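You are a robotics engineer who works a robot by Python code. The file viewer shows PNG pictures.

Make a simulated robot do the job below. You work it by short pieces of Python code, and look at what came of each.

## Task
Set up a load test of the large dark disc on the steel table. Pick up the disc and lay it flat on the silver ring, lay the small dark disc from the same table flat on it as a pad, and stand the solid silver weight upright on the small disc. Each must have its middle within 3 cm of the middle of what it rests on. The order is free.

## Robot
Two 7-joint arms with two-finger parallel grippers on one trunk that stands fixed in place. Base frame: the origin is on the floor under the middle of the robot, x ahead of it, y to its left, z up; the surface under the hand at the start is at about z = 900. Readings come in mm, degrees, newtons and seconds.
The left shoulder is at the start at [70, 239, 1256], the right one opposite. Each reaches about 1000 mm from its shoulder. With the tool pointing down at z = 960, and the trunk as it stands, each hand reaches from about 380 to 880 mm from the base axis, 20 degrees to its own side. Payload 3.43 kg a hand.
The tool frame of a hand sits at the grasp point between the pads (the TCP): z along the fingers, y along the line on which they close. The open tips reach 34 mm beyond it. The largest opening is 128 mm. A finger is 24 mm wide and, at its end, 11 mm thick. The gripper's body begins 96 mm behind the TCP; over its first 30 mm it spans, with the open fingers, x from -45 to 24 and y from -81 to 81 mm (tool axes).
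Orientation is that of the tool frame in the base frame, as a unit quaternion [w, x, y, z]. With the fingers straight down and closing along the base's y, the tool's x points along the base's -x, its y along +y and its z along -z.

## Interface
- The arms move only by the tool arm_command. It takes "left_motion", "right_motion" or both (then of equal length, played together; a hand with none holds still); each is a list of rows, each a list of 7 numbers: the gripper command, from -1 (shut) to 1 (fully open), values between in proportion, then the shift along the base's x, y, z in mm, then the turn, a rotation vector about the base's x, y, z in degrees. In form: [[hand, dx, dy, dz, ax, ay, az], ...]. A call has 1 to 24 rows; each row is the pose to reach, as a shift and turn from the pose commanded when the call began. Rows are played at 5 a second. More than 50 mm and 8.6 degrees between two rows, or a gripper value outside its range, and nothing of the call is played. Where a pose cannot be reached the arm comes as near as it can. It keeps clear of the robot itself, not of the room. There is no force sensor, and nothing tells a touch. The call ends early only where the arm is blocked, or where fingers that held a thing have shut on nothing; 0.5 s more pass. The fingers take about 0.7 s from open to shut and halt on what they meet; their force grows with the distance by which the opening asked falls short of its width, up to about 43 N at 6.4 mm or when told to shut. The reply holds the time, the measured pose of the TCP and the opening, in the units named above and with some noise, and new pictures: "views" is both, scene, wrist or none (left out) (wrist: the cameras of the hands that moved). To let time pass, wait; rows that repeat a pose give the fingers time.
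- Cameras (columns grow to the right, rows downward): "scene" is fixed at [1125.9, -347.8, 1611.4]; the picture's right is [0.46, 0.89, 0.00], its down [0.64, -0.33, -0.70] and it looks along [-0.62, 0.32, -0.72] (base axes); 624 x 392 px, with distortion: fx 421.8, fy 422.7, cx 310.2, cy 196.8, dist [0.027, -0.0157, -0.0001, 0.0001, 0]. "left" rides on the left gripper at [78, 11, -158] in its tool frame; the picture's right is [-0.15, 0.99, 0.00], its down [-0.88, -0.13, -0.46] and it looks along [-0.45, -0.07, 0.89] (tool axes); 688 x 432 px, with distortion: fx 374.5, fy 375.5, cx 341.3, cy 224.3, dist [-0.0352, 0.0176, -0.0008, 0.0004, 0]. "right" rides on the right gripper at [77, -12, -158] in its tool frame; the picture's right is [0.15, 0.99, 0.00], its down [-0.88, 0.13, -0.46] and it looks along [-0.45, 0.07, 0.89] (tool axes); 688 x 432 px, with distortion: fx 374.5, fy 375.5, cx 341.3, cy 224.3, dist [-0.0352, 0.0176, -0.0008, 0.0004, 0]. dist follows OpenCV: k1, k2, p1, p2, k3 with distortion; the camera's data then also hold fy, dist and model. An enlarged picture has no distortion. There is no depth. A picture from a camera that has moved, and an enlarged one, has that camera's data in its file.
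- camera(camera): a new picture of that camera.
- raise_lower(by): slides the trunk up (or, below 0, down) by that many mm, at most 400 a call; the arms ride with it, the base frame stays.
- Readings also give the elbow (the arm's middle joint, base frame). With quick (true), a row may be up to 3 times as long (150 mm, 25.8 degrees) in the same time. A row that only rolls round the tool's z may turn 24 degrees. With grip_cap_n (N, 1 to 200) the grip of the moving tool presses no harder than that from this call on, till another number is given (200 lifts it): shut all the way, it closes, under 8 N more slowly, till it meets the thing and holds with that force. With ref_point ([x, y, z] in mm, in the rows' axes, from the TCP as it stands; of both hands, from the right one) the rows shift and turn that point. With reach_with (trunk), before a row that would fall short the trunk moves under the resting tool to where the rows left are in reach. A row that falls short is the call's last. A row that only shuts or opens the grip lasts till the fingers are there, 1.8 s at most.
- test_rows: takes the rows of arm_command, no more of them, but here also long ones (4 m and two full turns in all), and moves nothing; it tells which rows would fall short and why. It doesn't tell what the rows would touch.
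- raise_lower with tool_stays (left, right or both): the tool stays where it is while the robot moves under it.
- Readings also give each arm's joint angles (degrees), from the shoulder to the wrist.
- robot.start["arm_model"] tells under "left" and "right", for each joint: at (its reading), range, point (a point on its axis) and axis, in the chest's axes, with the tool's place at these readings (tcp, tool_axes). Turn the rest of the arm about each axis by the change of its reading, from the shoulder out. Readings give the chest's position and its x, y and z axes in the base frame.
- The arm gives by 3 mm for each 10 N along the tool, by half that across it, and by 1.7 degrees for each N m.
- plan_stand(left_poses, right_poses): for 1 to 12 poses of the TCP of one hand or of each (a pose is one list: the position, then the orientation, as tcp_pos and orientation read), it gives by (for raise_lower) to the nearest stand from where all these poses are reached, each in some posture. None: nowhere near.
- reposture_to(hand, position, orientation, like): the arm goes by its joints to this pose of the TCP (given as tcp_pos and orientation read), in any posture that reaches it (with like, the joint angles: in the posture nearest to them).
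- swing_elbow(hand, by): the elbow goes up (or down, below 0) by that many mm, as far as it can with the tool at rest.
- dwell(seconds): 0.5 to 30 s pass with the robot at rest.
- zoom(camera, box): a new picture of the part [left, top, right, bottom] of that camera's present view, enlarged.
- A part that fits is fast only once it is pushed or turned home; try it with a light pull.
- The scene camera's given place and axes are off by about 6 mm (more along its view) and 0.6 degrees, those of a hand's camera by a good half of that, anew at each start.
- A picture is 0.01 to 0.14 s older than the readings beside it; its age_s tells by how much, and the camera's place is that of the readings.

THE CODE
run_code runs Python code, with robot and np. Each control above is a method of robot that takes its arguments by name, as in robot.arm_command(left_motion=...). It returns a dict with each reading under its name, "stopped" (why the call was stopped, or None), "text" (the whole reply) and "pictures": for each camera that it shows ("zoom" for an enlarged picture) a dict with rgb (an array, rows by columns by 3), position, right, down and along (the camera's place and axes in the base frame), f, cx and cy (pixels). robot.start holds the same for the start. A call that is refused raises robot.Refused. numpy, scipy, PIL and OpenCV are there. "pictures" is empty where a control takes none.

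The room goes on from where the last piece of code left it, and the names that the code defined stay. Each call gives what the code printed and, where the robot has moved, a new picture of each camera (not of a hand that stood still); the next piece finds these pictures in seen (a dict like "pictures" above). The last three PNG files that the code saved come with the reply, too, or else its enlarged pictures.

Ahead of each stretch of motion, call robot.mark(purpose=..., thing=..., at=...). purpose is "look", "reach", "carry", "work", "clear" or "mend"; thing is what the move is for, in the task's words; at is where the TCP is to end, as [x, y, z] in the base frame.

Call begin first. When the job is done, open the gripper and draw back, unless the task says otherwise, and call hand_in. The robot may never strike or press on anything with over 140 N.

Request:
begin()

```text
The code runs in /workdir/runs/start0.
time_s: 0.0
left_tcp_pos: [499.1, 151.1, 1122.7]
left_orientation: [-0.001, 0.001, 1.0, -0.001]
left_finger_gap: 127.9
left_joint angles: [93.8, 37.4, -77.0, 120.0, 100.3, -101.5, 83.9]
left_elbow: [428.9, 477.6, 1288.3]
right_tcp_pos: [654.9, -304.5, 1136.9]
right_orientation: [-0.001, 0.001, 1.0, 0.0]
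right_finger_gap: 128.0
right_joint angles: [105.1, 44.3, -95.4, 88.8, -79.5, 95.3, -135.4]
right_elbow: [387.3, -517.2, 1339.1]
trunk travel left (down, up): [-736.0, 204.0]
chest position: [5.3, -0.9, 1256.0]
chest axes: [[1.0, -0.0004, -0.0044], [0.0004, 1.0, 0.0004], [0.0044, -0.0004, 1.0]]
at 0 s; pictures: scene, right, left
```

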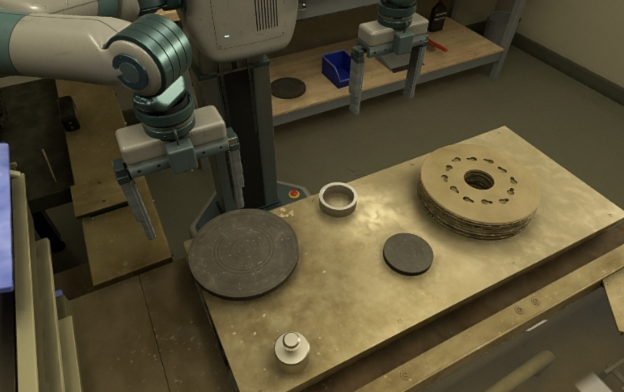

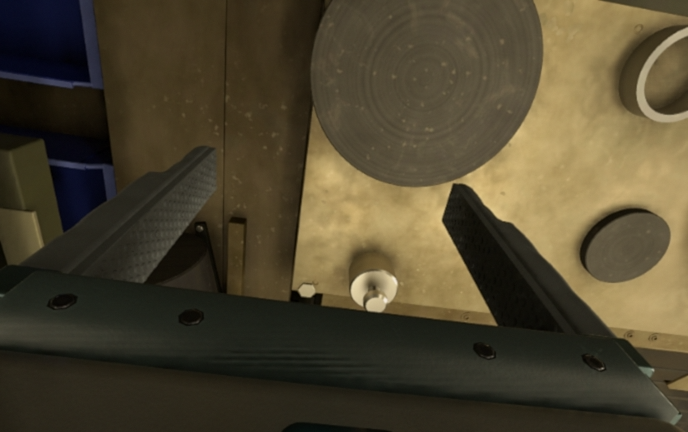

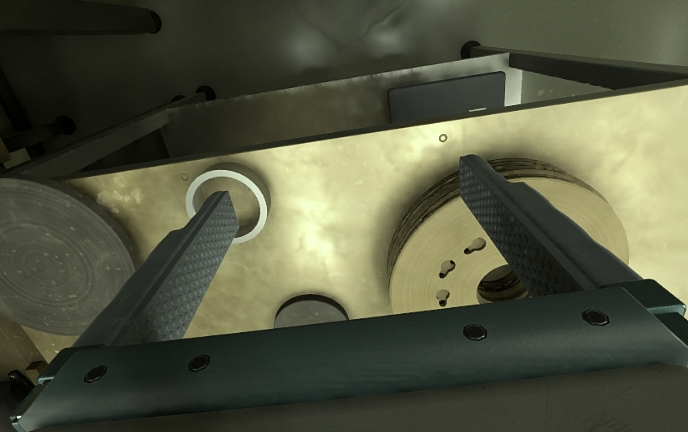

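```python
import numpy as np, cv2
from PIL import Image
S=robot.start
print(S.keys())
for k,p in S['pictures'].items():
    print(k,{a:(b if a!='rgb' else b.shape) for a,b in p.items()})
print(S['arm_model'])
Z={}
Z['disc']=robot.zoom(camera='scene',box=[170,190,330,310])['pictures']['zoom']
Z['ring']=robot.zoom(camera='scene',box=[300,165,450,290])['pictures']['zoom']
Z['w']=robot.zoom(camera='scene',box=[240,315,340,385])['pictures']['zoom']
for k,p in Z.items():
    print(k,{a:(b if a!='rgb' else b.shape) for a,b in p.items()})
```

```text
dict_keys(['stopped', 'text', 'time_s', 'left_tcp_pos', 'left_orientation', 'left_finger_gap', 'left_joint angles', 'left_elbow', 'right_tcp_pos', 'right_orientation', 'right_finger_gap', 'right_joint angles', 'right_elbow', 'trunk travel left (down, up)', 'chest position', 'chest axes', 'pictures', 'arm_model'])
scene {'position': array([1125.9, -347.8, 1611.4]), 'right': array([0.4635, 0.8861, 0.    ]), 'down': array([ 0.6364, -0.3328, -0.6959]), 'along': array([-0.6166,  0.3225, -0.7182]), 'f': 421.8, 'cx': 310.2, 'cy': 196.8, 'fy': 422.7, 'dist': array([ 0.027 , -0.0157, -0.0001,  0.0001,  0.    ]), 'model': 'radial', 'age_s': 0.052, 'rgb': (392, 624, 3)}
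right {'position': array([ 577.3, -315.4, 1295.4]), 'right': array([-1.440e-01,  9.896e-01,  5.000e-04]), 'down': array([0.8816, 0.1281, 0.4543]), 'along': array([ 0.4495,  0.0658, -0.8909]), 'f': 374.5, 'cx': 341.3, 'cy': 224.3, 'fy': 375.5, 'dist': array([-0.0352,  0.0176, -0.0008,  0.0004,  0.    ]), 'model': 'radial', 'age_s': 0.053, 'rgb': (432, 688, 3)}
left {'position': array([ 423.9,  162.8, 1280. ]), 'right': array([ 0.1478,  0.989 , -0.0017]), 'down': array([ 0.8806, -0.1308,  0.4555]), 'along': array([ 0.4502, -0.0689, -0.8902]), 'f': 374.5, 'cx': 341.3, 'cy': 224.3, 'fy': 375.5, 'dist': array([-0.0352,  0.0176, -0.0008,  0.0004,  0.    ]), 'model': 'radial', 'age_s': 0.031, 'rgb': (432, 688, 3)}
{'left': {'at': [93.81, 37.42, -77.0, 120.03, 100.29, -101.55, 83.93], 'range': [[-66.0, 170.0], [-23.0, 147.0], [-147.0, 147.0], [2.0, 144.0], [-164.0, 164.0], [-115.0, 115.0], [-172.0, 172.0]], 'point': [[64.5, 163.8, 0.6], [64.5, 240.0, 0.5], [166.3, 318.1, 7.8], [422.6, 475.0, 33.3], [465.3, 374.7, 61.0], [488.4, 151.7, 107.5], [488.8, 151.6, 52.5]], 'axis': [[0.0, -1.0, 0.0004], [-0.0709, 0.0004, 0.9975], [-0.7922, -0.6077, -0.056], [0.2054, -0.179, -0.9622], [-0.101, 0.974, -0.2028], [-0.9945, -0.1047, -0.0072], [-0.0074, 0.0019, 1.0]], 'slides': [False, False, False, False, False, False, False], 'tcp': [490.2, 151.3, -128.5], 'tool_axes': [[-1.0, 0.0011, -0.0074], [0.0011, 1.0, -0.0019], [0.0074, -0.0019, -1.0]]}, 'right': {'at': [105.12, 44.31, -95.36, 88.82, -79.46, 95.27, -135.41], 'range': [[-66.0, 170.0], [-23.0, 147.0], [-147.0, 147.0], [2.0, 144.0], [-164.0, 164.0], [-115.0, 115.0], [-172.0, 172.0]], 'point': [[64.5, -162.8, 0.7], [64.5, -238.9, 0.7], [153.2, -328.7, 25.2], [382.8, -514.9, 85.2], [481.3, -463.0, 101.8], [643.7, -303.2, 124.2], [644.1, -303.2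, 69.2]], 'axis': [[0.0, -1.0, 0.0004], [0.265, -0.0004, -0.9642], [0.69, -0.6984, 0.1899], [-0.2009, 0.0672, 0.9773], [0.7095, 0.6979, 0.0978], [-0.7009, 0.7133, -0.0061], [0.0085, -0.0002, -1.0]], 'slides': [False, False, False, False, False, False, False], 'tcp': [645.7, -303.3, -111.7], 'tool_axes': [[-1.0, 0.0016, -0.0085], [0.0016, 1.0, -0.0002], [0.0085, -0.0002, -1.0]]}}
disc {'position': array([1125.9, -347.8, 1611.4]), 'right': array([0.4635, 0.8861, 0.    ]), 'down': array([ 0.6364, -0.3328, -0.6959]), 'along': array([-0.6166,  0.3225, -0.7182]), 'f': 1371.2, 'cx': 507.1, 'cy': 21.9, 'age_s': 0.052, 'rgb': (388, 624, 3)}
ring {'position': array([1125.9, -347.8, 1611.4]), 'right': array([0.4635, 0.8861, 0.    ]), 'down': array([ 0.6364, -0.3328, -0.6959]), 'along': array([-0.6166,  0.3225, -0.7182]), 'f': 1314.5, 'cx': 110.7, 'cy': 98.8, 'age_s': 0.052, 'rgb': (388, 624, 3)}
w {'position': array([1125.9, -347.8, 1611.4]), 'right': array([0.4635, 0.8861, 0.    ]), 'down': array([ 0.6364, -0.3328, -0.6959]), 'along': array([-0.6166,  0.3225, -0.7182]), 'f': 2363.4, 'cx': 424.9, 'cy': -659.2, 'age_s': 0.052, 'rgb': (388, 624, 3)}
at 0 s; pictures: 002_zoom.png, 003_zoom.png, 004_zoom.png
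```

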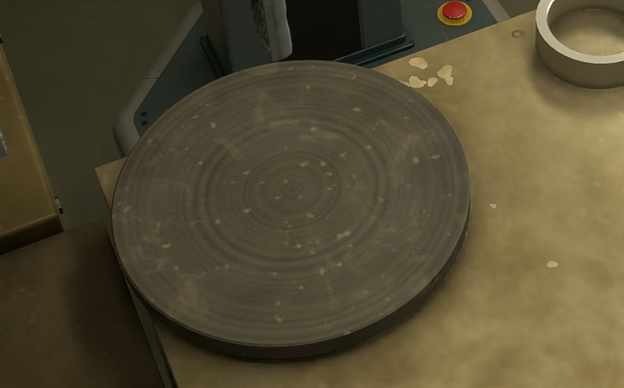

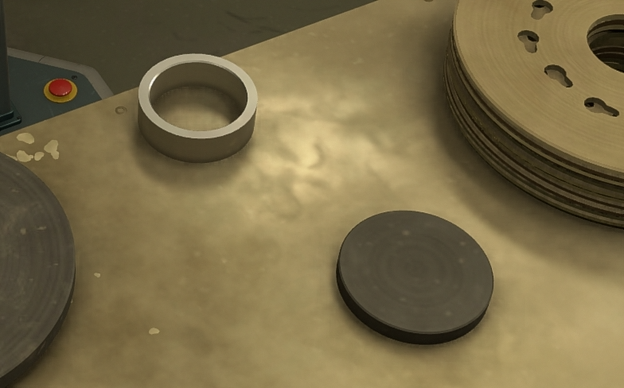

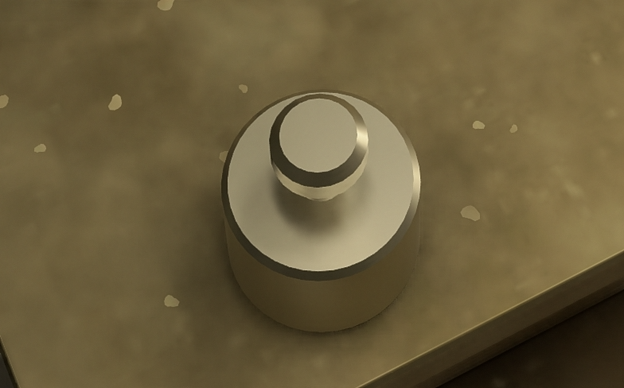

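```python
Z['rdisc']=robot.zoom(camera='right',box=[270,0,590,200])['pictures']['zoom']
Z['rw']=robot.zoom(camera='right',box=[280,220,440,320])['pictures']['zoom']
Z['ldisc']=robot.zoom(camera='left',box=[0,140,320,350])['pictures']['zoom']
for k in ['rdisc','rw','ldisc']:
    p=Z[k];print(k,{a:(b if a!='rgb' else b.shape) for a,b in p.items()})
```

```text
rdisc {'position': array([ 577.3, -315.4, 1295.4]), 'right': array([-1.440e-01,  9.896e-01,  5.000e-04]), 'down': array([0.8816, 0.1281, 0.4543]), 'along': array([ 0.4495,  0.0658, -0.8909]), 'f': 793.9, 'cx': 152.7, 'cy': 482.8, 'age_s': 0.053, 'rgb': (433, 688, 3)}
rw {'position': array([ 577.3, -315.4, 1295.4]), 'right': array([-1.440e-01,  9.896e-01,  5.000e-04]), 'down': array([0.8816, 0.1281, 0.4543]), 'along': array([ 0.4495,  0.0658, -0.8909]), 'f': 1603.7, 'cx': 263.3, 'cy': 20.2, 'age_s': 0.053, 'rgb': (433, 688, 3)}
ldisc {'position': array([ 423.9,  162.8, 1280. ]), 'right': array([ 0.1478,  0.989 , -0.0017]), 'down': array([ 0.8806, -0.1308,  0.4555]), 'along': array([ 0.4502, -0.0689, -0.8902]), 'f': 760.2, 'cx': 718.7, 'cy': 173.1, 'age_s': 0.031, 'rgb': (433, 688, 3)}
at 0 s; pictures: 005_zoom.png, 006_zoom.png, 007_zoom.png
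```

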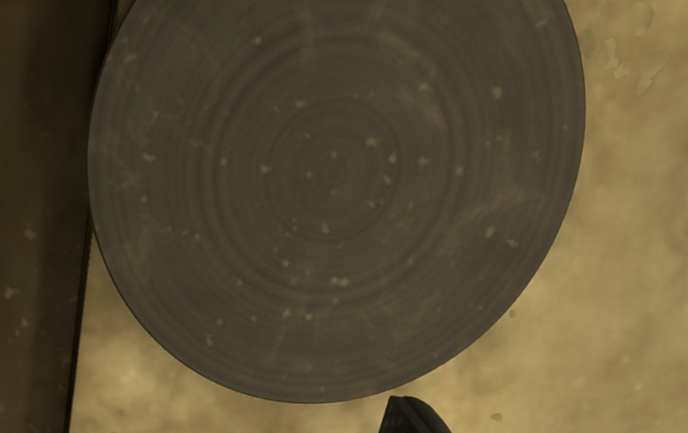

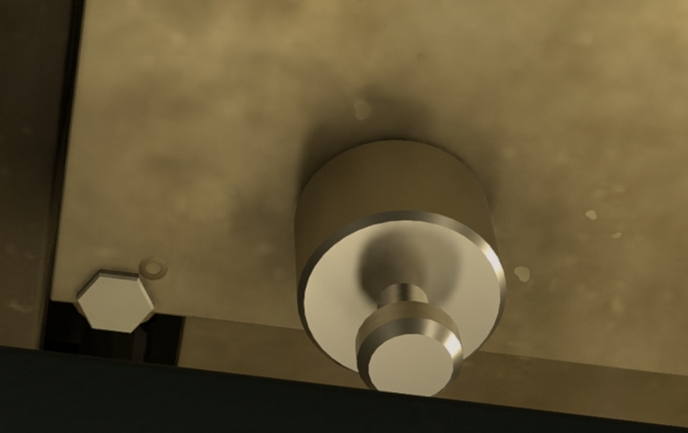

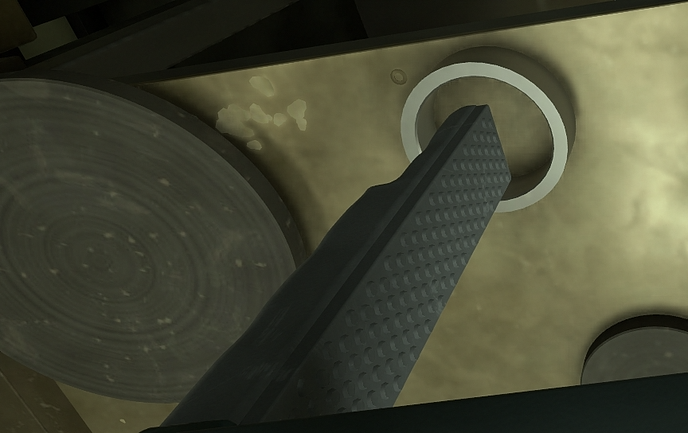

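```python
def ray(p,u,v):
    if 'dist' in p:
        K=np.array([[p['f'],0,p['cx']],[0,p['fy'],p['cy']],[0,0,1]])
        x,y=cv2.undistortPoints(np.array([[[u,v]]],float),K,np.array(p['dist'])).ravel()
    else:
        x,y=(u-p['cx'])/p['f'],(v-p['cy'])/p['f']
    d=p['right']*x+p['down']*y+p['along']
    return np.array(p['position']),d/np.linalg.norm(d)
def onz(p,u,v,z):
    o,d=ray(p,u,v);return o+d*(z-o[2])/d[2]
def proj(p,P):
    P=np.atleast_2d(P)-p['position']
    c=np.stack([P@p['right'],P@p['down'],P@p['along']],1)
    if 'dist' in p:
        K=np.array([[p['f'],0,p['cx']],[0,p['fy'],p['cy']],[0,0,1]])
        return cv2.projectPoints(c,np.zeros(3),np.zeros(3),K,np.array(p['dist']))[0].reshape(-1,2)
    return np.stack([c[:,0]/c[:,2]*p['f']+p['cx'],c[:,1]/c[:,2]*p['f']+p['cy']],1)
def tri(*obs):
    A=np.zeros((3,3));b=np.zeros(3);R=[ray(*o) for o in obs]
    for o,d in R:
        M=np.eye(3)-np.outer(d,d);A+=M;b+=M@o
    P=np.linalg.solve(A,b)
    return P.round(1),[round(float(np.linalg.norm(np.cross(P-o,d))),1) for o,d in R]
SP=S['pictures']
print('disc centre',tri((Z['disc'],289,189),(Z['rdisc'],331,172),(Z['ldisc'],100,259)))
print('disc centre hands',tri((Z['rdisc'],331,172),(Z['ldisc'],100,259)))
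print('speck near weight',tri((Z['w'],470,213),(Z['rw'],522,273)))
print('speck2',tri((Z['w'],478,125),(Z['rw'],591,214)))
print('speck3',tri((Z['w'],514,129),(Z['rw'],617,235)))
print('knob top',tri((Z['w'],318,135),(Z['rw'],411,366)))
print('body top',tri((Z['w'],321,183),(Z['rw'],402,298)))
print('hole by ring',tri((Z['ring'],120,110),(Z['ldisc'],398,76)))
print('ring top',tri((Z['ring'],198,95),(Z['ldisc'],485,135)))
print('blob',tri((Z['disc'],418,63),(Z['ldisc'],262,86)))
print('small',tri((Z['ring'],416,270),(SP['right'],627,246)))
```

```text
disc centre (array([ 604.3, -226.8,  919.3]), [5.2, 5.0, 7.6])
disc centre hands (array([ 607.7, -228.4,  912.2]), [4.8, 4.8])
speck near weight (array([ 853. , -192.3,  896.3]), [3.3, 3.3])
speck2 (array([ 829. , -176.5,  896.4]), [3.4, 3.4])
speck3 (array([ 835.4, -166.9,  896.1]), [3.4, 3.4])
knob top (array([ 838.6, -235.2,  965. ]), [3.2, 3.2])
body top (array([ 839.2, -235.4,  935.2]), [3.0, 3.0])
hole by ring (array([532.3, -26.7, 901.9]), [2.6, 2.6])
ring top (array([563.5,  19.4, 925.1]), [1.1, 1.1])
blob (array([ 526.5, -100.9,  901.8]), [3.6, 3.6])
small (array([754.9,  72.6, 902.1]), [4.4, 4.4])
at 0 s; pictures: none, as the robot has not moved
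```

```python
Z['rring']=robot.zoom(camera='right',box=[500,0,688,130])['pictures']['zoom']
Z['rsmall']=robot.zoom(camera='right',box=[540,190,688,300])['pictures']['zoom']
Z['sblob']=robot.zoom(camera='scene',box=[265,172,365,235])['pictures']['zoom']
```

```text
at 0 s; pictures: 008_zoom.png, 009_zoom.png, 010_zoom.png
```

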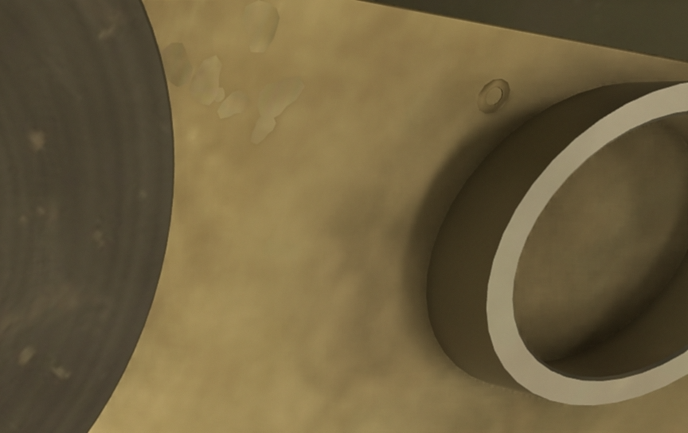

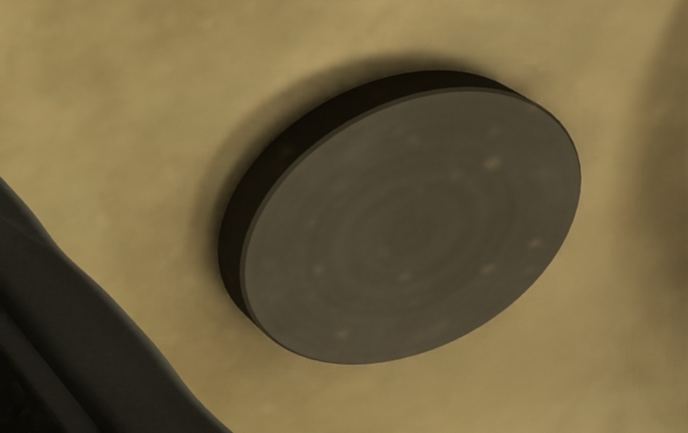

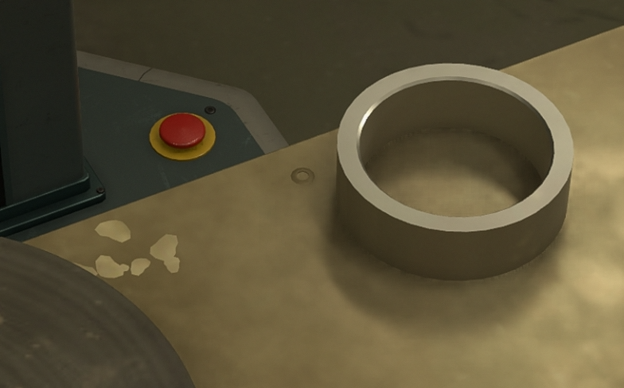

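```python
Z['lblob']=robot.zoom(camera='left',box=[80,145,280,260])['pictures']['zoom']
Z['lstack']=robot.zoom(camera='left',box=[370,110,660,315])['pictures']['zoom']
Z['sstack']=robot.zoom(camera='scene',box=[400,120,570,245])['pictures']['zoom']
```

```text
at 0 s; pictures: 011_zoom.png, 012_zoom.png, 013_zoom.png
```

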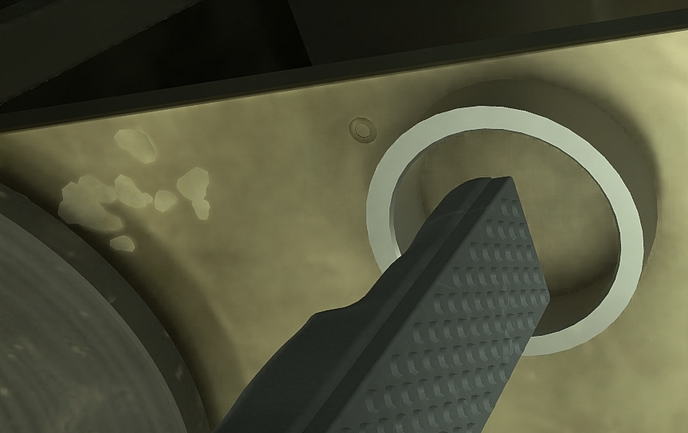

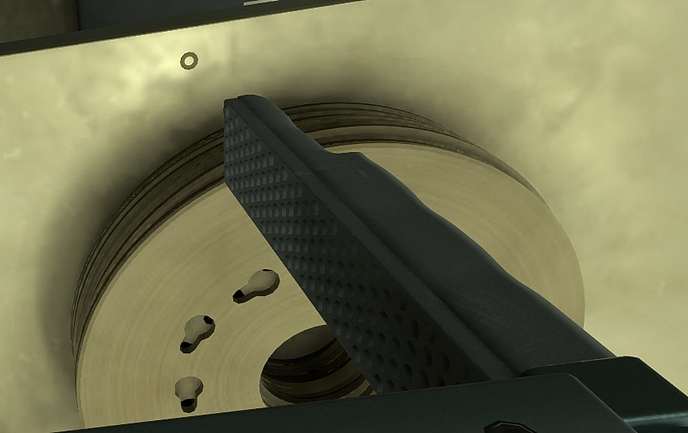

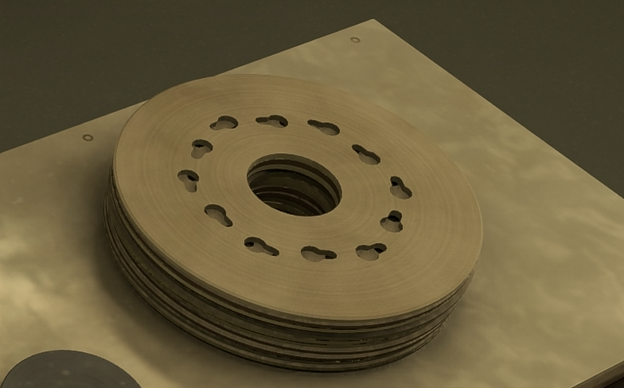

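```python
Z['srf']=robot.zoom(camera='scene',box=[105,150,265,250])['pictures']['zoom']
Z['slf']=robot.zoom(camera='scene',box=[325,45,445,120])['pictures']['zoom']
Z['rf']=robot.zoom(camera='right',box=[160,100,520,326])['pictures']['zoom']
```

```text
at 0 s; pictures: 014_zoom.png, 015_zoom.png, 016_zoom.png
```

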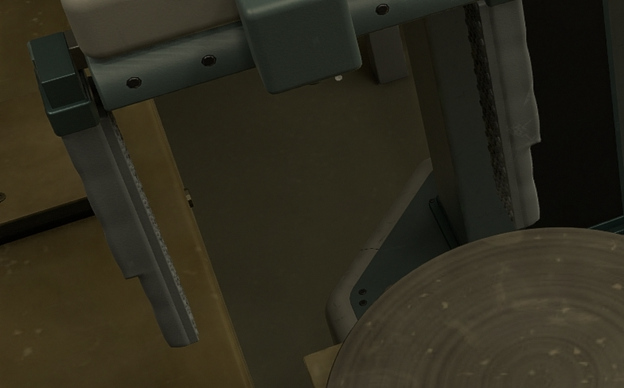

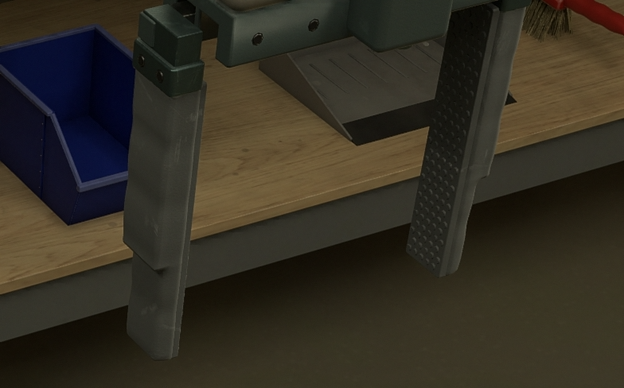

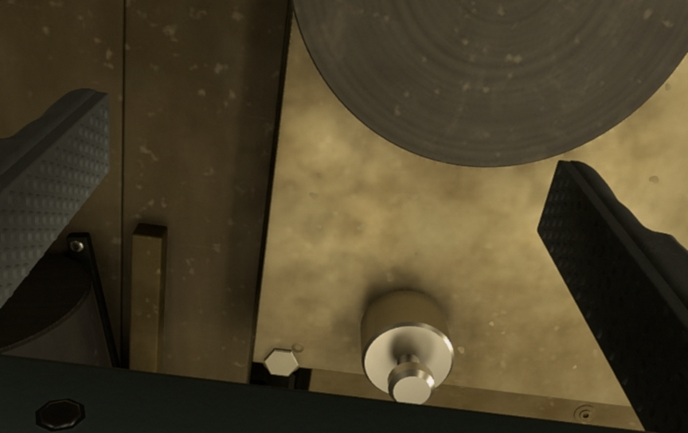

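```python
from scipy.spatial.transform import Rotation as Rot
from scipy.optimize import least_squares
def Rq(q): return Rot.from_quat([q[1],q[2],q[3],q[0]])
def qR(R): 
    q=R.as_quat(); return [q[3],q[0],q[1],q[2]]
def tp(r,h,p): return np.array(r[h+'_tcp_pos'])+Rq(r[h+'_orientation']).apply(p)
for h,ks in [('right',['srf','rf']),('left',['slf','lblob','lstack'])]:
    for k in ks:
        for y in (-64,64):
            print(h,k,y,[proj(Z[k],tp(S,h,[x,y,34]))[0].round(0).tolist() for x in (-12,12)])
```

```text
right srf -64 [[205.0, 357.0], [191.0, 315.0]]
right srf 64 [[514.0, 245.0], [494.0, 207.0]]
right rf -64 [[124.0, 185.0], [124.0, 106.0]]
right rf 64 [[546.0, 242.0], [569.0, 169.0]]
left slf -64 [[170.0, 363.0], [139.0, 333.0]]
left slf 64 [[426.0, 282.0], [392.0, 255.0]]
left lblob -64 [[531.0, 287.0], [490.0, 156.0]]
left lblob 64 [[1293.0, 185.0], [1292.0, 42.0]]
left lstack -64 [[-248.0, 239.0], [-274.0, 158.0]]
left lstack 64 [[222.0, 176.0], [222.0, 88.0]]
at 0 s; pictures: none, as the robot has not moved
```

```python
cam_of={'disc':'s','ring':'s','w':'s','sblob':'s','sstack':'s','srf':'s','slf':'s','rdisc':'r','rw':'r','rring':'r','rsmall':'r','rf':'r','ldisc':'l','lblob':'l','lstack':'l'}
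def corr(p,c):
    # c: 3 shift (camera axes), 3 rot (deg, camera axes)
    M=np.stack([p['right'],p['down'],p['along']],1)
    q=dict(p);q['position']=np.array(p['position'])+M@c[:3]
    M2=M@Rot.from_rotvec(np.radians(c[3:])).as_matrix()
    q['right'],q['down'],q['along']=M2.T
    return q
known=[('rf',tp(S,'right',[-12,-64,34]),109,172),('rf',tp(S,'right',[12,-64,34]),108,93),('rf',tp(S,'right',[-12,64,34]),538,232),('rf',tp(S,'right',[12,64,34]),559,160),
('lblob',tp(S,'left',[-12,-64,34]),550,298),('lblob',tp(S,'left',[12,-64,34]),512,177),('lstack',tp(S,'left',[-12,64,34]),224,183),('lstack',tp(S,'left',[12,64,34]),224,99),
('srf',tp(S,'right',[-12,-64,34]),199,341),('srf',tp(S,'right',[-12,64,34]),514,229),('slf',tp(S,'left',[-12,-64,34]),178,357),('slf',tp(S,'left',[-12,64,34]),439,277),('slf',tp(S,'left',[12,64,34]),406,250)]
# (group, obs)
pts=[('t',[('w',470,213),('rw',522,273)]),('t',[('w',478,125),('rw',591,214)]),('t',[('w',514,129),('rw',617,235)]),
('t',[('sblob',302,176),('lblob',362,130),('rring',494,96)]),('t',[('sblob',113,231),('lblob',135,145),('rring',261,26)]),
('t',[('sblob',140,266),('lblob',165,201),('rring',231,105)]),('t',[('sblob',172,265),('lblob',201,209),('rring',263,130)]),
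('t',[('sstack',88,138),('lstack',189,61)]),
('d',[('disc',289,189),('rdisc',331,172),('ldisc',100,259)]),
('d',[('disc',418,160),('rdisc',490,232)]),('d',[('disc',436,157),('rdisc',513,242)]),
('o',[('w',318,135),('rw',411,366)]),
('o',[('ring',405,299),('rsmall',342,334)]),('o',[('ring',469,249),('rsmall',535,243)])]
for g,o in pts: print(g,tri(*[(Z[k],u,v) for k,u,v in o]))
```

```text
t (array([ 853. , -192.3,  896.3]), [3.3, 3.3])
t (array([ 829. , -176.5,  896.4]), [3.4, 3.4])
t (array([ 835.4, -166.9,  896.1]), [3.4, 3.4])
t (array([531.8, -29.1, 897.3]), [4.0, 4.3, 5.0])
t (array([ 525.3, -103.8,  898. ]), [4.2, 5.3, 4.8])
t (array([ 545.3, -102.8,  897.3]), [4.6, 5.6, 5.6])
t (array([550. , -91.7, 897.5]), [4.1, 5.2, 5.0])
t (array([534.2, 251.7, 900.3]), [1.1, 1.1])
d (array([ 604.3, -226.8,  919.3]), [5.2, 5.0, 7.6])
d (array([ 616.7, -149.1,  920. ]), [4.2, 4.2])
d (array([ 619.5, -137.4,  919.7]), [3.8, 3.8])
o (array([ 838.6, -235.2,  965. ]), [3.2, 3.2])
o (array([782.7,  40. , 930.5]), [0.6, 0.6])
o (array([757. , 115.7, 902.2]), [3.6, 3.6])
at 0 s; pictures: none, as the robot has not moved
```

```python
pts=pts[:12]+[('o',[('ring',406,232),('rsmall',492,162)])]
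def unpack(x): return {'s':x[0:6],'r':x[6:12],'l':x[12:18]},x[18],x[19],x[20:].reshape(-1,3)
def res(x):
    C,zt,zd,P=unpack(x);r=[]
    r+=list(C['s']/[4,4,7,.4,.4,.4])+list(C['r']/[2.2,2.2,3.5,.25,.25,.25])+list(C['l']/[2.2,2.2,3.5,.25,.25,.25])
    for k,X,u,v in known:
        p=corr(Z[k],C[cam_of[k]]);d=np.linalg.norm(X-p['position'])
        r+=list((proj(p,X)[0]-[u,v])/(Z[k]['f']/d*(0.9 if cam_of[k]=='s' else 0.5)))
    for (g,o),X in zip(pts,P):
        for k,u,v in o:
            r+=list((proj(corr(Z[k],C[cam_of[k]]),X)[0]-[u,v])/1.5)
        if g=='t': r.append((X[2]-zt)/.2)
        if g=='d': r.append((X[2]-zd)/.2)
    return np.array(r)
x0=np.r_[np.zeros(18),900,918,np.array([tri(*[(Z[k],u,v) for k,u,v in o])[0] for g,o in pts]).ravel()]
sol=least_squares(res,x0);C,zt,zd,P=unpack(sol.x)
cov=np.linalg.inv(sol.jac.T@sol.jac)
print({k:v.round(2) for k,v in C.items()},zt,zd,np.sqrt(cov[18,18]),sol.cost);print(P.round(1))
ZC={k:corr(Z[k],C[cam_of[k]]) for k in cam_of}
SC={k:corr(SP[k],C[k[0]]) for k in SP}
def circ(Pts):
    Pts=np.array(Pts)[:,:2];A=np.c_[2*Pts,np.ones(len(Pts))];s=np.linalg.lstsq(A,(Pts**2).sum(1),rcond=None)[0]
    R=np.sqrt(s[2]+s[0]**2+s[1]**2);return s[:2].round(1),round(R,1),(np.linalg.norm(Pts-s[:2],axis=1)-R).round(1)
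print('disc r',circ([onz(ZC['rdisc'],u,v,zd) for u,v in [(88,165),(310,403),(585,100),(135,0),(565,0),(150,330),(500,310)]]))
print('disc s',circ([onz(ZC['disc'],u,v,zd) for u,v in [(112,215),(305,60),(470,190),(280,346)]]))
print('near edge',[onz(ZC[k],u,v,zt).round(1) for k,u,v in [('sblob',30,240),('sblob',330,130),('sblob',620,27),('rring',360,0),('rring',686,62),('lblob',2,133),('lblob',686,29),('disc',95,168),('sstack',374,19)]])
print('right edge',[onz(ZC[k],u,v,zt).round(1) for k,u,v in [('disc',175,386),('rdisc',72,430),('rw',51,299),('rw',686,375)]])
```

```text
{'s': array([-1.06,  4.38,  6.01,  0.03, -0.01, -0.77]), 'r': array([ 0.99,  2.07,  1.57, -0.27,  0.69, -0.3 ]), 'l': array([-1.36, -2.3 , -4.66, -0.06, -0.17,  0.17])} 897.8395336391252 919.17436719085 0.8619224484994683 22.12453916188536
[[ 855.4 -188.   897.8]
 [ 831.3 -172.5  897.8]
 [ 837.6 -162.9  897.8]
 [ 531.6  -29.8  897.9]
 [ 525.5 -104.3  897.9]
 [ 545.6 -103.4  897.8]
 [ 550.1  -92.2  897.9]
 [ 531.6  250.5  897.8]
 [ 605.3 -226.7  919.2]
 [ 619.4 -147.2  919.2]
 [ 622.1 -135.4  919.2]
 [ 841.7 -231.3  965.4]
 [ 729.2   82.3  912.1]]
disc r (array([ 605. , -225.9]), np.float64(108.8), array([-0.3,  1.3,  0.2, -0.1,  0.6, -0.2, -1.6]))
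disc s (array([ 606.1, -225.7]), np.float64(109.8), array([ 0.1, -0.1,  0.1, -0.1]))
near edge [array([ 515.9, -133.5,  897.8]), array([515. ,  -9.2, 897.8]), array([515.6, 120.3, 897.8]), array([515.4, -79.2, 897.8]), array([515.2,  20.4, 897.8]), array([ 515. , -145.3,  897.8]), array([515.1,  80.7, 897.8]), array([ 515.7, -329.8,  897.8]), array([515.4, 579.2, 897.8])]
right edge [array([ 690.2, -331.3,  897.8]), array([ 756.3, -327.4,  897.8]), array([ 886.1, -328.5,  897.8]), array([ 886.1, -127.8,  897.8])]
at 0 s; pictures: none, as the robot has not moved
```

```python
def fitcirc(obs,x0):
    def r(x): return [np.linalg.norm(onz(p,u,v,x[2])[:2]-x[:2])-x[3] for p,u,v in obs]
    s=least_squares(r,x0);return s.x.round(1),np.round(s.fun,1)
def O(k,l): return [(ZC[k],u,v) for u,v in l]
print('ring top',fitcirc(O('sblob',[(337,140),(450,63),(574,155),(460,231)])+O('lblob',[(366,210),(490,106),(644,245),(540,355)])+O('rring',[(487,305),(585,405),(680,84),(560,155)]),[563,19,928,42]))
print('small top',fitcirc(O('ring',[(338,262),(407,210),(493,280),(425,333)])+O('rsmall',[(240,275),(460,87),(581,175),(350,364)])+O('ldisc',[(660,327),(584,375)]),[750,70,912,45]))
print('weight top',fitcirc(O('w',[(221,190),(421,185),(320,281)])+O('rw',[(297,300),(402,211),(507,295)]),[840,-231,935,30]))
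print('knob',fitcirc(O('w',[(270,143),(368,143),(318,187),(318,94)])+O('rw',[(357,362),(410,318),(463,358)]),[840,-231,960,14]))
def draw(p,circs,name,sc=1):
    im=np.ascontiguousarray(p['rgb'].copy())
    if sc!=1: im=cv2.resize(im,None,fx=sc,fy=sc,interpolation=cv2.INTER_CUBIC)
    for (x,y,z,R) in circs:
        a=np.linspace(0,2*np.pi,90,endpoint=False)
        Q=np.c_[x+R*np.cos(a),y+R*np.sin(a),z+0*a]
        Q=Q[(Q-p['position'])@p['along']>10]
        if len(Q)==0: continue
        for u,v in proj(p,Q):
            if abs(u)<5000 and abs(v)<5000: cv2.circle(im,(int(round((u+.5)*sc-.5)),int(round((v+.5)*sc-.5))),1,(255,0,0),-1)
    if name: Image.fromarray(im).save(name)
    return im
cs=[(605.5,-226,919,110),(605.5,-226,898,110)]
# heights of the lower rims
for k,u,v,c,R in [('disc',285,360,(605.5,-226),110),('ring',425,344,(749,70),46),('sblob',460,280,(561,19),41),('w',322,332,(841.7,-231.3),30)]:
    print(k,[(z,round(np.linalg.norm(onz(ZC[k],u,v,z)[:2]-c),1)) for z in (894,898,902,906)])
draw(ZC['disc'],cs,'a.png');draw(ZC['ldisc'],cs,'b.png')
```

```text
ring top (array([564.6,  15.5, 924.1,  43. ]), array([ 0.1, -0.2,  0.3, -0.3,  0. , -0.2,  0.1, -0. ,  0.2, -0.1,  0.1,
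       -0. ]))
small top (array([756.5,  70.6, 911.2,  49.9]), array([ 0.4,  0.2, -0. , -0.5,  0.6,  0.1, -0.2,  0.2,  0. , -0.8]))
weight top (array([ 842.2, -231.2,  936.1,   29.1]), array([ 0.1,  0.1,  0. , -0.1, -0. , -0.1]))
knob (array([ 842. , -231.2,  962.8,   13.9]), array([-0.1,  0.2, -0.1,  0. ,  0.1,  0. , -0.2]))
disc [(894, np.float64(104.2)), (898, np.float64(106.6)), (902, np.float64(109.0)), (906, np.float64(111.3))]
ring [(894, np.float64(52.8)), (898, np.float64(55.4)), (902, np.float64(57.9)), (906, np.float64(60.5))]
sblob [(894, np.float64(44.0)), (898, np.float64(47.5)), (902, np.float64(51.0)), (906, np.float64(54.5))]
w [(894, np.float64(27.4)), (898, np.float64(29.0)), (902, np.float64(30.5)), (906, np.float64(32.1))]
at 0 s; pictures: a.png, b.png
```

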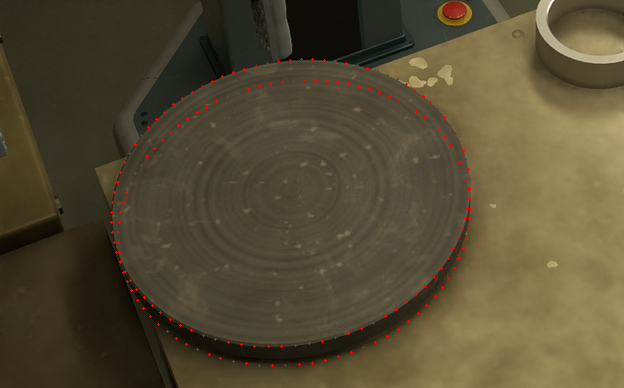

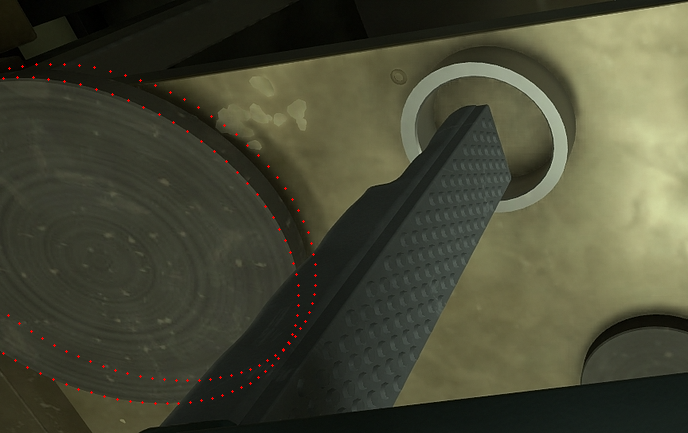

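```python
def bright(p,name,g=0.55):
    im=(255*(p['rgb']/255.)**g).astype(np.uint8);Image.fromarray(im).resize((im.shape[1]*3//2,im.shape[0]*3//2),Image.BICUBIC).save(name)
Z['l1']=robot.zoom(camera='left',box=[30,170,160,290])['pictures']['zoom']
Z['s1']=robot.zoom(camera='scene',box=[182,240,282,303])['pictures']['zoom']
Z['l2']=robot.zoom(camera='left',box=[0,60,300,240])['pictures']['zoom']
bright(Z['l1'],'a.png');bright(Z['s1'],'b.png');bright(Z['l2'],'c.png')
```

```text
at 0 s; pictures: a.png, b.png, c.png
```

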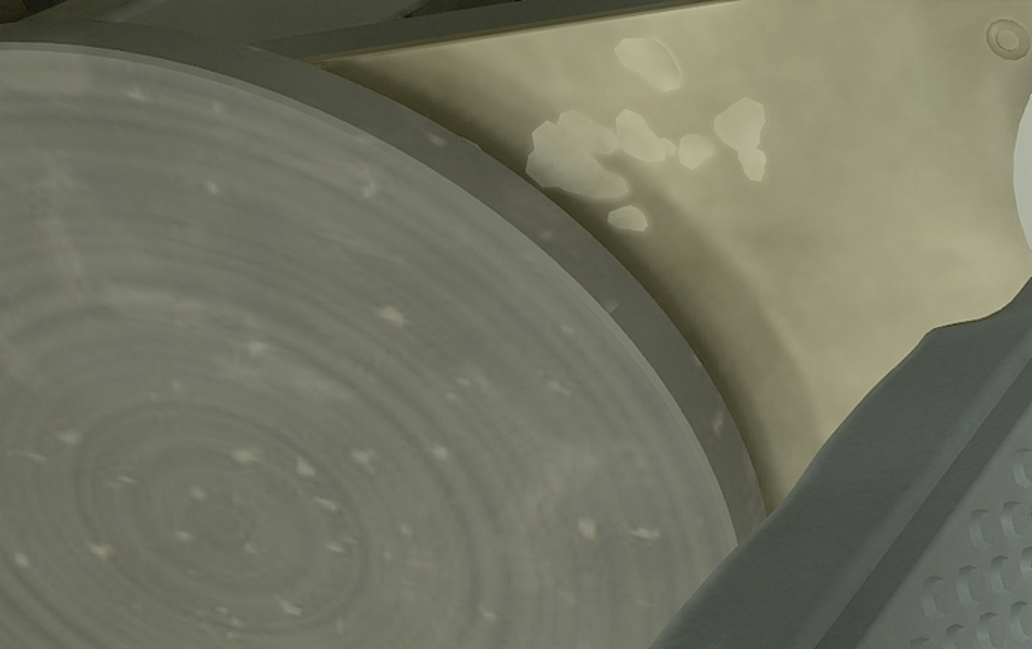

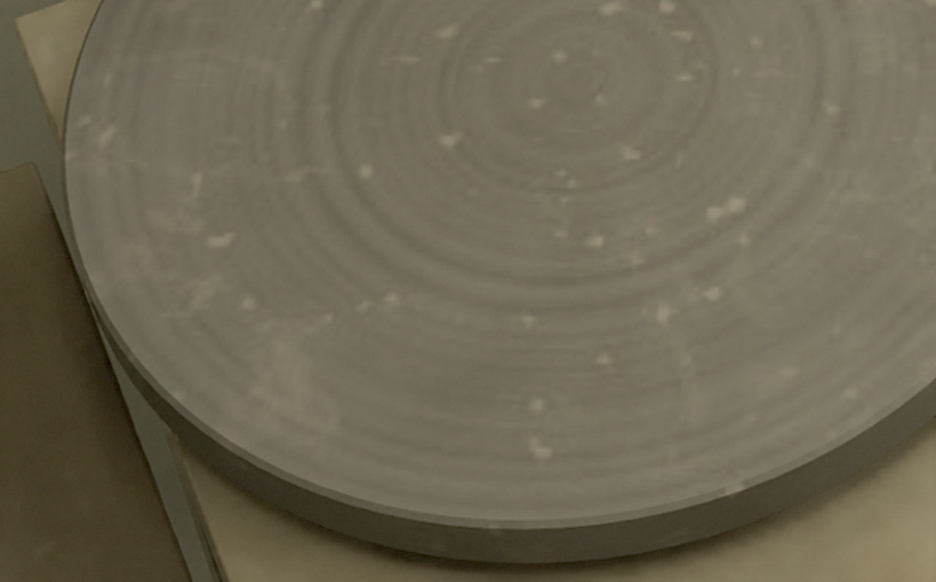

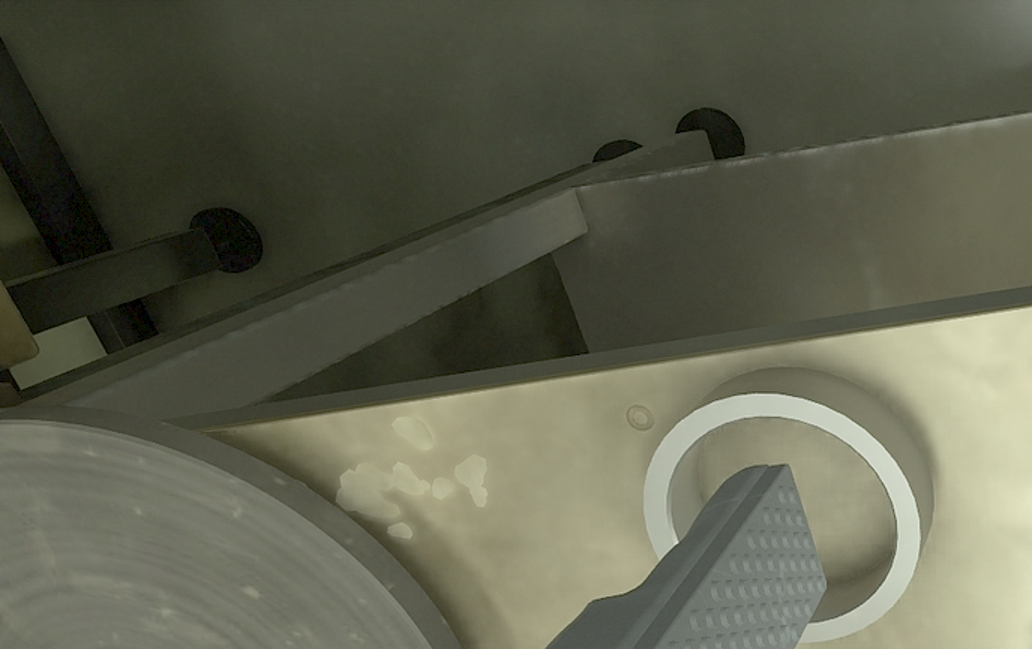

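```python
def Rside(yaw,up,pitch=0):
    z=np.array([1.,0,0]);y=np.array([0,0,1.])*up;x=np.cross(y,z)
    return Rot.from_euler('z',yaw,degrees=True)*Rot.from_euler('y',pitch,degrees=True)*Rot.from_matrix(np.stack([x,y,z],1))
def Rdown(yaw): return Rot.from_euler('z',yaw,degrees=True)*Rot.from_matrix(np.diag([-1.,1,-1]))
cmd={h:(np.array(S[h+'_tcp_pos']),Rq(S[h+'_orientation'])) for h in('left','right')}
def row(h,g,p,R):
    return [float(g)]+list(map(float,np.array(p)-cmd[h][0]))+list(map(float,(R*cmd[h][1].inv()).as_rotvec(degrees=True)))
for h,yaws in [('left',(0,-15,-30)),('right',(0,15,30))]:
  for yaw in yaws:
    for up in (1,-1):
        R=Rside(yaw,up);d=R.apply([0,0,1])
        g=np.array([555,-226,909])-84*d;pl=np.array([564.6,15.5,936])-84*d
        rows=[row(h,0,g-80*d,R),row(h,0,g,R),row(h,0,g+[0,0,50],R),row(h,0,pl+[0,0,25],R),row(h,0,pl,R),row(h,0,pl-80*d,R)]
        try:
            t=robot.test_rows(**{h+'_motion':rows});print(h,yaw,up,t['text'])
        except robot.Refused as e: print(h,yaw,up,'REF',e)
```

```text
left 0 1 left hand would fall short: row 1, 2, 3, 4, 5, 6 (row 1: joint 2, 6 at its end (1 is at the shoulder); short by 171.0 mm and 46.0 degrees; another posture of the arm reaches the last pose; with reach_with the robot looks for a place from which the rows are in reach)
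left 0 -1 left hand would fall short: row 1, 2, 3 (row 1: joint 4 at its end (1 is at the shoulder); short by 273.0 mm and 74.0 degrees; another posture of the arm reaches the last pose; with reach_with the robot looks for a place from which the rows are in reach)
left -15 1 left hand would fall short: row 1, 2, 3, 4, 5, 6 (row 1: joint 2, 6 at its end (1 is at the shoulder); short by 142.0 mm and 44.0 degrees; another posture of the arm reaches the last pose; with reach_with the robot looks for a place from which the rows are in reach)
left -15 -1 left hand would fall short: row 1, 2 (row 1: joint 4 at its end (1 is at the shoulder); short by 251.0 mm and 68.0 degrees; another posture of the arm reaches the last pose; with reach_with the robot looks for a place from which the rows are in reach)
left -30 1 left hand would fall short: row 1, 2, 3, 4, 5, 6 (row 1: joint 2, 6 at its end (1 is at the shoulder); short by 114.0 mm and 42.0 degrees; another posture of the arm reaches the last pose; with reach_with the robot looks for a place from which the rows are in reach)
left -30 -1 left hand would fall short: row 1 (row 1: joint 4 at its end (1 is at the shoulder); short by 207.0 mm and 58.0 degrees; another posture of the arm reaches the last pose; with reach_with the robot looks for a place from which the rows are in reach)
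right 0 1 right hand would fall short: row 1, 2, 3, 4, 5, 6 (row 1: joint 4 at its end (1 is at the shoulder); short by 170.0 mm and 56.0 degrees; another posture of the arm reaches the last pose; with reach_with the robot looks for a place from which the rows are in reach)
right 0 -1 right hand would fall short: row 1, 2, 3, 4, 5, 6 (row 1: joint 4 at its end (1 is at the shoulder); short by 180.0 mm and 60.0 degrees; another posture of the arm reaches the last pose; with reach_with the robot looks for a place from which the rows are in reach)
right 15 1 right hand would fall short: row 4, 5, 6 (row 4: the arm would meet the robot's body; short by 96.0 mm and 0.0 degrees; another posture of the arm reaches the last pose; with reach_with the robot looks for a place from which the rows are in reach)
right 15 -1 right hand would fall short: row 1, 2, 3, 4, 5, 6 (row 1: joint 4 at its end (1 is at the shoulder); short by 188.0 mm and 70.0 degrees; another posture of the arm reaches the last pose; with reach_with the robot looks for a place from which the rows are in reach)
right 30 1 every row is in reach
right 30 -1 right hand would fall short: row 1, 2, 3, 4, 5, 6 (row 1: joint 4 at its end (1 is at the shoulder); short by 180.0 mm and 74.0 degrees; another posture of the arm reaches the last pose; with reach_with the robot looks for a place from which the rows are in reach)
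at 0 s; pictures: scene
```

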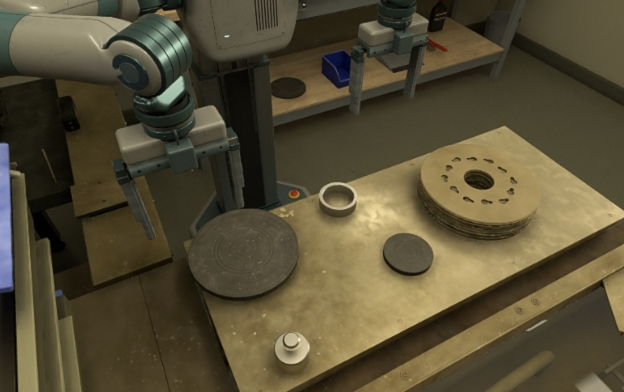

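```python
AM=S['arm_model']
def fk(h,q,r=S,dz=0):
    m=AM[h];R=np.eye(3);t=np.zeros(3);J=[]
    for i in range(7):
        p=np.array(m['point'][i]);a=np.array(m['axis'][i]);a=a/np.linalg.norm(a)
        J.append(R@p+t)
        Ri=Rot.from_rotvec(a*np.radians(q[i]-m['at'][i])).as_matrix()
        t=R@(p-Ri@p)+t;R=R@Ri
    Cx=np.array(r['chest axes']).T;c=np.array(r['chest position'])+[0,0,dz]
    return Cx@(R@np.array(m['tcp'])+t)+c,Rot.from_matrix(Cx@R@np.array(m['tool_axes']).T),np.array(J)@Cx.T+c
for h in('left','right'):
    p,R,J=fk(h,S[h+'_joint angles']);print(p,qR(R),J[3])
def ik(h,p,R,q0,dz=0,w=0.01):
    rg=np.array(AM[h]['range'])
    def f(q):
        a,b,J=fk(h,q,dz=dz);return np.r_[a-p,5*(b*R.inv()).as_rotvec(degrees=True),w*(q-q0)]
    s=least_squares(f,np.clip(q0,rg[:,0]+1.1,rg[:,1]-1.1),bounds=(rg[:,0]+1,rg[:,1]-1),max_nfev=40)
    return s.x,np.linalg.norm(s.fun[:6])
rng=np.random.default_rng(0)
for h,yaw,up in [('right',30,1),('left',-30,-1)]:
    R=Rside(yaw,up);d=R.apply([0,0,1])
    for nm,p in [('pre',np.array([548,-226,909])-160*d),('place',np.array([564.6,15.5,936])-84*d)]:
        print(h,nm)
        for i in range(6):
            q0=np.array(S[h+'_joint angles'])+(rng.normal(0,40,7) if i else 0)
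            q,e=ik(h,p,R,q0)
            if e<1: print(q.round(0),fk(h,q)[2][[3,5]].round(0).tolist())
Z['n1']=robot.zoom(camera='scene',box=[0,150,260,392])['pictures']['zoom']
Z['n2']=robot.zoom(camera='right',box=[0,0,340,300])['pictures']['zoom']
bright(Z['n1'],'a.png');bright(Z['n2'],'b.png');bright(SP['left'],'c.png')
```

```text
[ 495.07075139  149.91781662 1125.35551765] [np.float64(0.0013268494770448428), np.float64(0.0009503500752795408), np.float64(0.9999979050149378), np.float64(-0.0012354233830045793)] [ 428.32374264  473.79209068 1287.57347399]
[ 650.39674373 -304.73166919 1140.90661044] [np.float64(0.001700361197716259), np.float64(0.0012718952749628193), np.float64(0.9999975864473015), np.float64(-0.0005640512198744826)] [ 388.34884942 -515.93129085 1339.18874601]
right pre
[  42.   77. -113.  126.  -95.  -60. -130.] [[144.0, -650.0, 1153.0], [205.0, -424.0, 909.0]]
[  30.   78. -100.  126.  -96.  -57. -130.] [[127.0, -651.0, 1147.0], [205.0, -424.0, 909.0]]
[  68.   71. -146.  126.  -92.  -71. -131.] [[206.0, -638.0, 1171.0], [205.0, -424.0, 909.0]]
[  30.   78. -100.  126.  -96.  -57. -130.] [[126.0, -651.0, 1147.0], [205.0, -424.0, 909.0]]
[  57.   74. -132.  126.  -93.  -65. -131.] [[173.0, -646.0, 1162.0], [205.0, -424.0, 909.0]]
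[  48.   76. -121.  126.  -95.  -62. -131.] [[155.0, -649.0, 1157.0], [205.0, -424.0, 909.0]]
right place
[  49.   37. -109.  129.  -56.  -72. -171.] [[338.0, -470.0, 1012.0], [288.0, -144.0, 936.0]]
[ -17.    0.  -18.  129. -150.   27. -122.] [[-24.0, -231.0, 837.0], [288.0, -144.0, 936.0]]
[  49.   37. -109.  129.  -56.  -72. -171.] [[338.0, -470.0, 1012.0], [288.0, -144.0, 936.0]]
[  63.   31. -126.  129.  -54.  -85. -162.] [[400.0, -437.0, 1064.0], [288.0, -144.0, 936.0]]
[  60.   32. -122.  129.  -54.  -82. -164.] [[387.0, -446.0, 1052.0], [288.0, -144.0, 936.0]]
[  49.   37. -109.  129.  -56.  -72. -171.] [[338.0, -470.0, 1012.0], [288.0, -144.0, 936.0]]
left pre
[ 22.  13. -90. 118. -62. -66. 166.] [[226.0, 306.0, 862.0], [205.0, -28.0, 909.0]]
[ -7.   6. -60. 118. 118.  34. -36.] [[36.0, 254.0, 828.0], [205.0, -28.0, 909.0]]
[ 13.  13. -82. 118. -63. -58. 160.] [[173.0, 302.0, 844.0], [205.0, -28.0, 909.0]]
[-22.  -6. -43. 118. -36. -15. 106.] [[-64.0, 169.0, 854.0], [205.0, -28.0, 909.0]]
[  30.   13. -100.  118.  -60.  -76.  171.] [[280.0, 301.0, 887.0], [205.0, -28.0, 909.0]]
[-21.  -6. -43. 118. -38. -16. 108.] [[-62.0, 172.0, 853.0], [205.0, -28.0, 909.0]]
left place
[-12.  17. -26. 130.   1. -21.  98.] [[12.0, 349.0, 845.0], [287.0, 175.0, 936.0]]
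[-18.  -0. -12. 130.  41. -30.  49.] [[-32.0, 231.0, 839.0], [287.0, 175.0, 936.0]]
[-15.   9. -19. 130.  23. -23.  72.] [[-13.0, 298.0, 839.0], [287.0, 175.0, 936.0]]
[-10.  21. -31. 130. -13. -22. 114.] [[30.0, 377.0, 852.0], [287.0, 175.0, 936.0]]
[-13.  14. -24. 130.  10. -22.  88.] [[2.0, 331.0, 842.0], [287.0, 175.0, 936.0]]
[ 16.  41. -67. 130. -54. -44. 171.] [[176.0, 495.0, 928.0], [287.0, 175.0, 936.0]]
at 0 s; pictures: a.png, b.png, c.png
```

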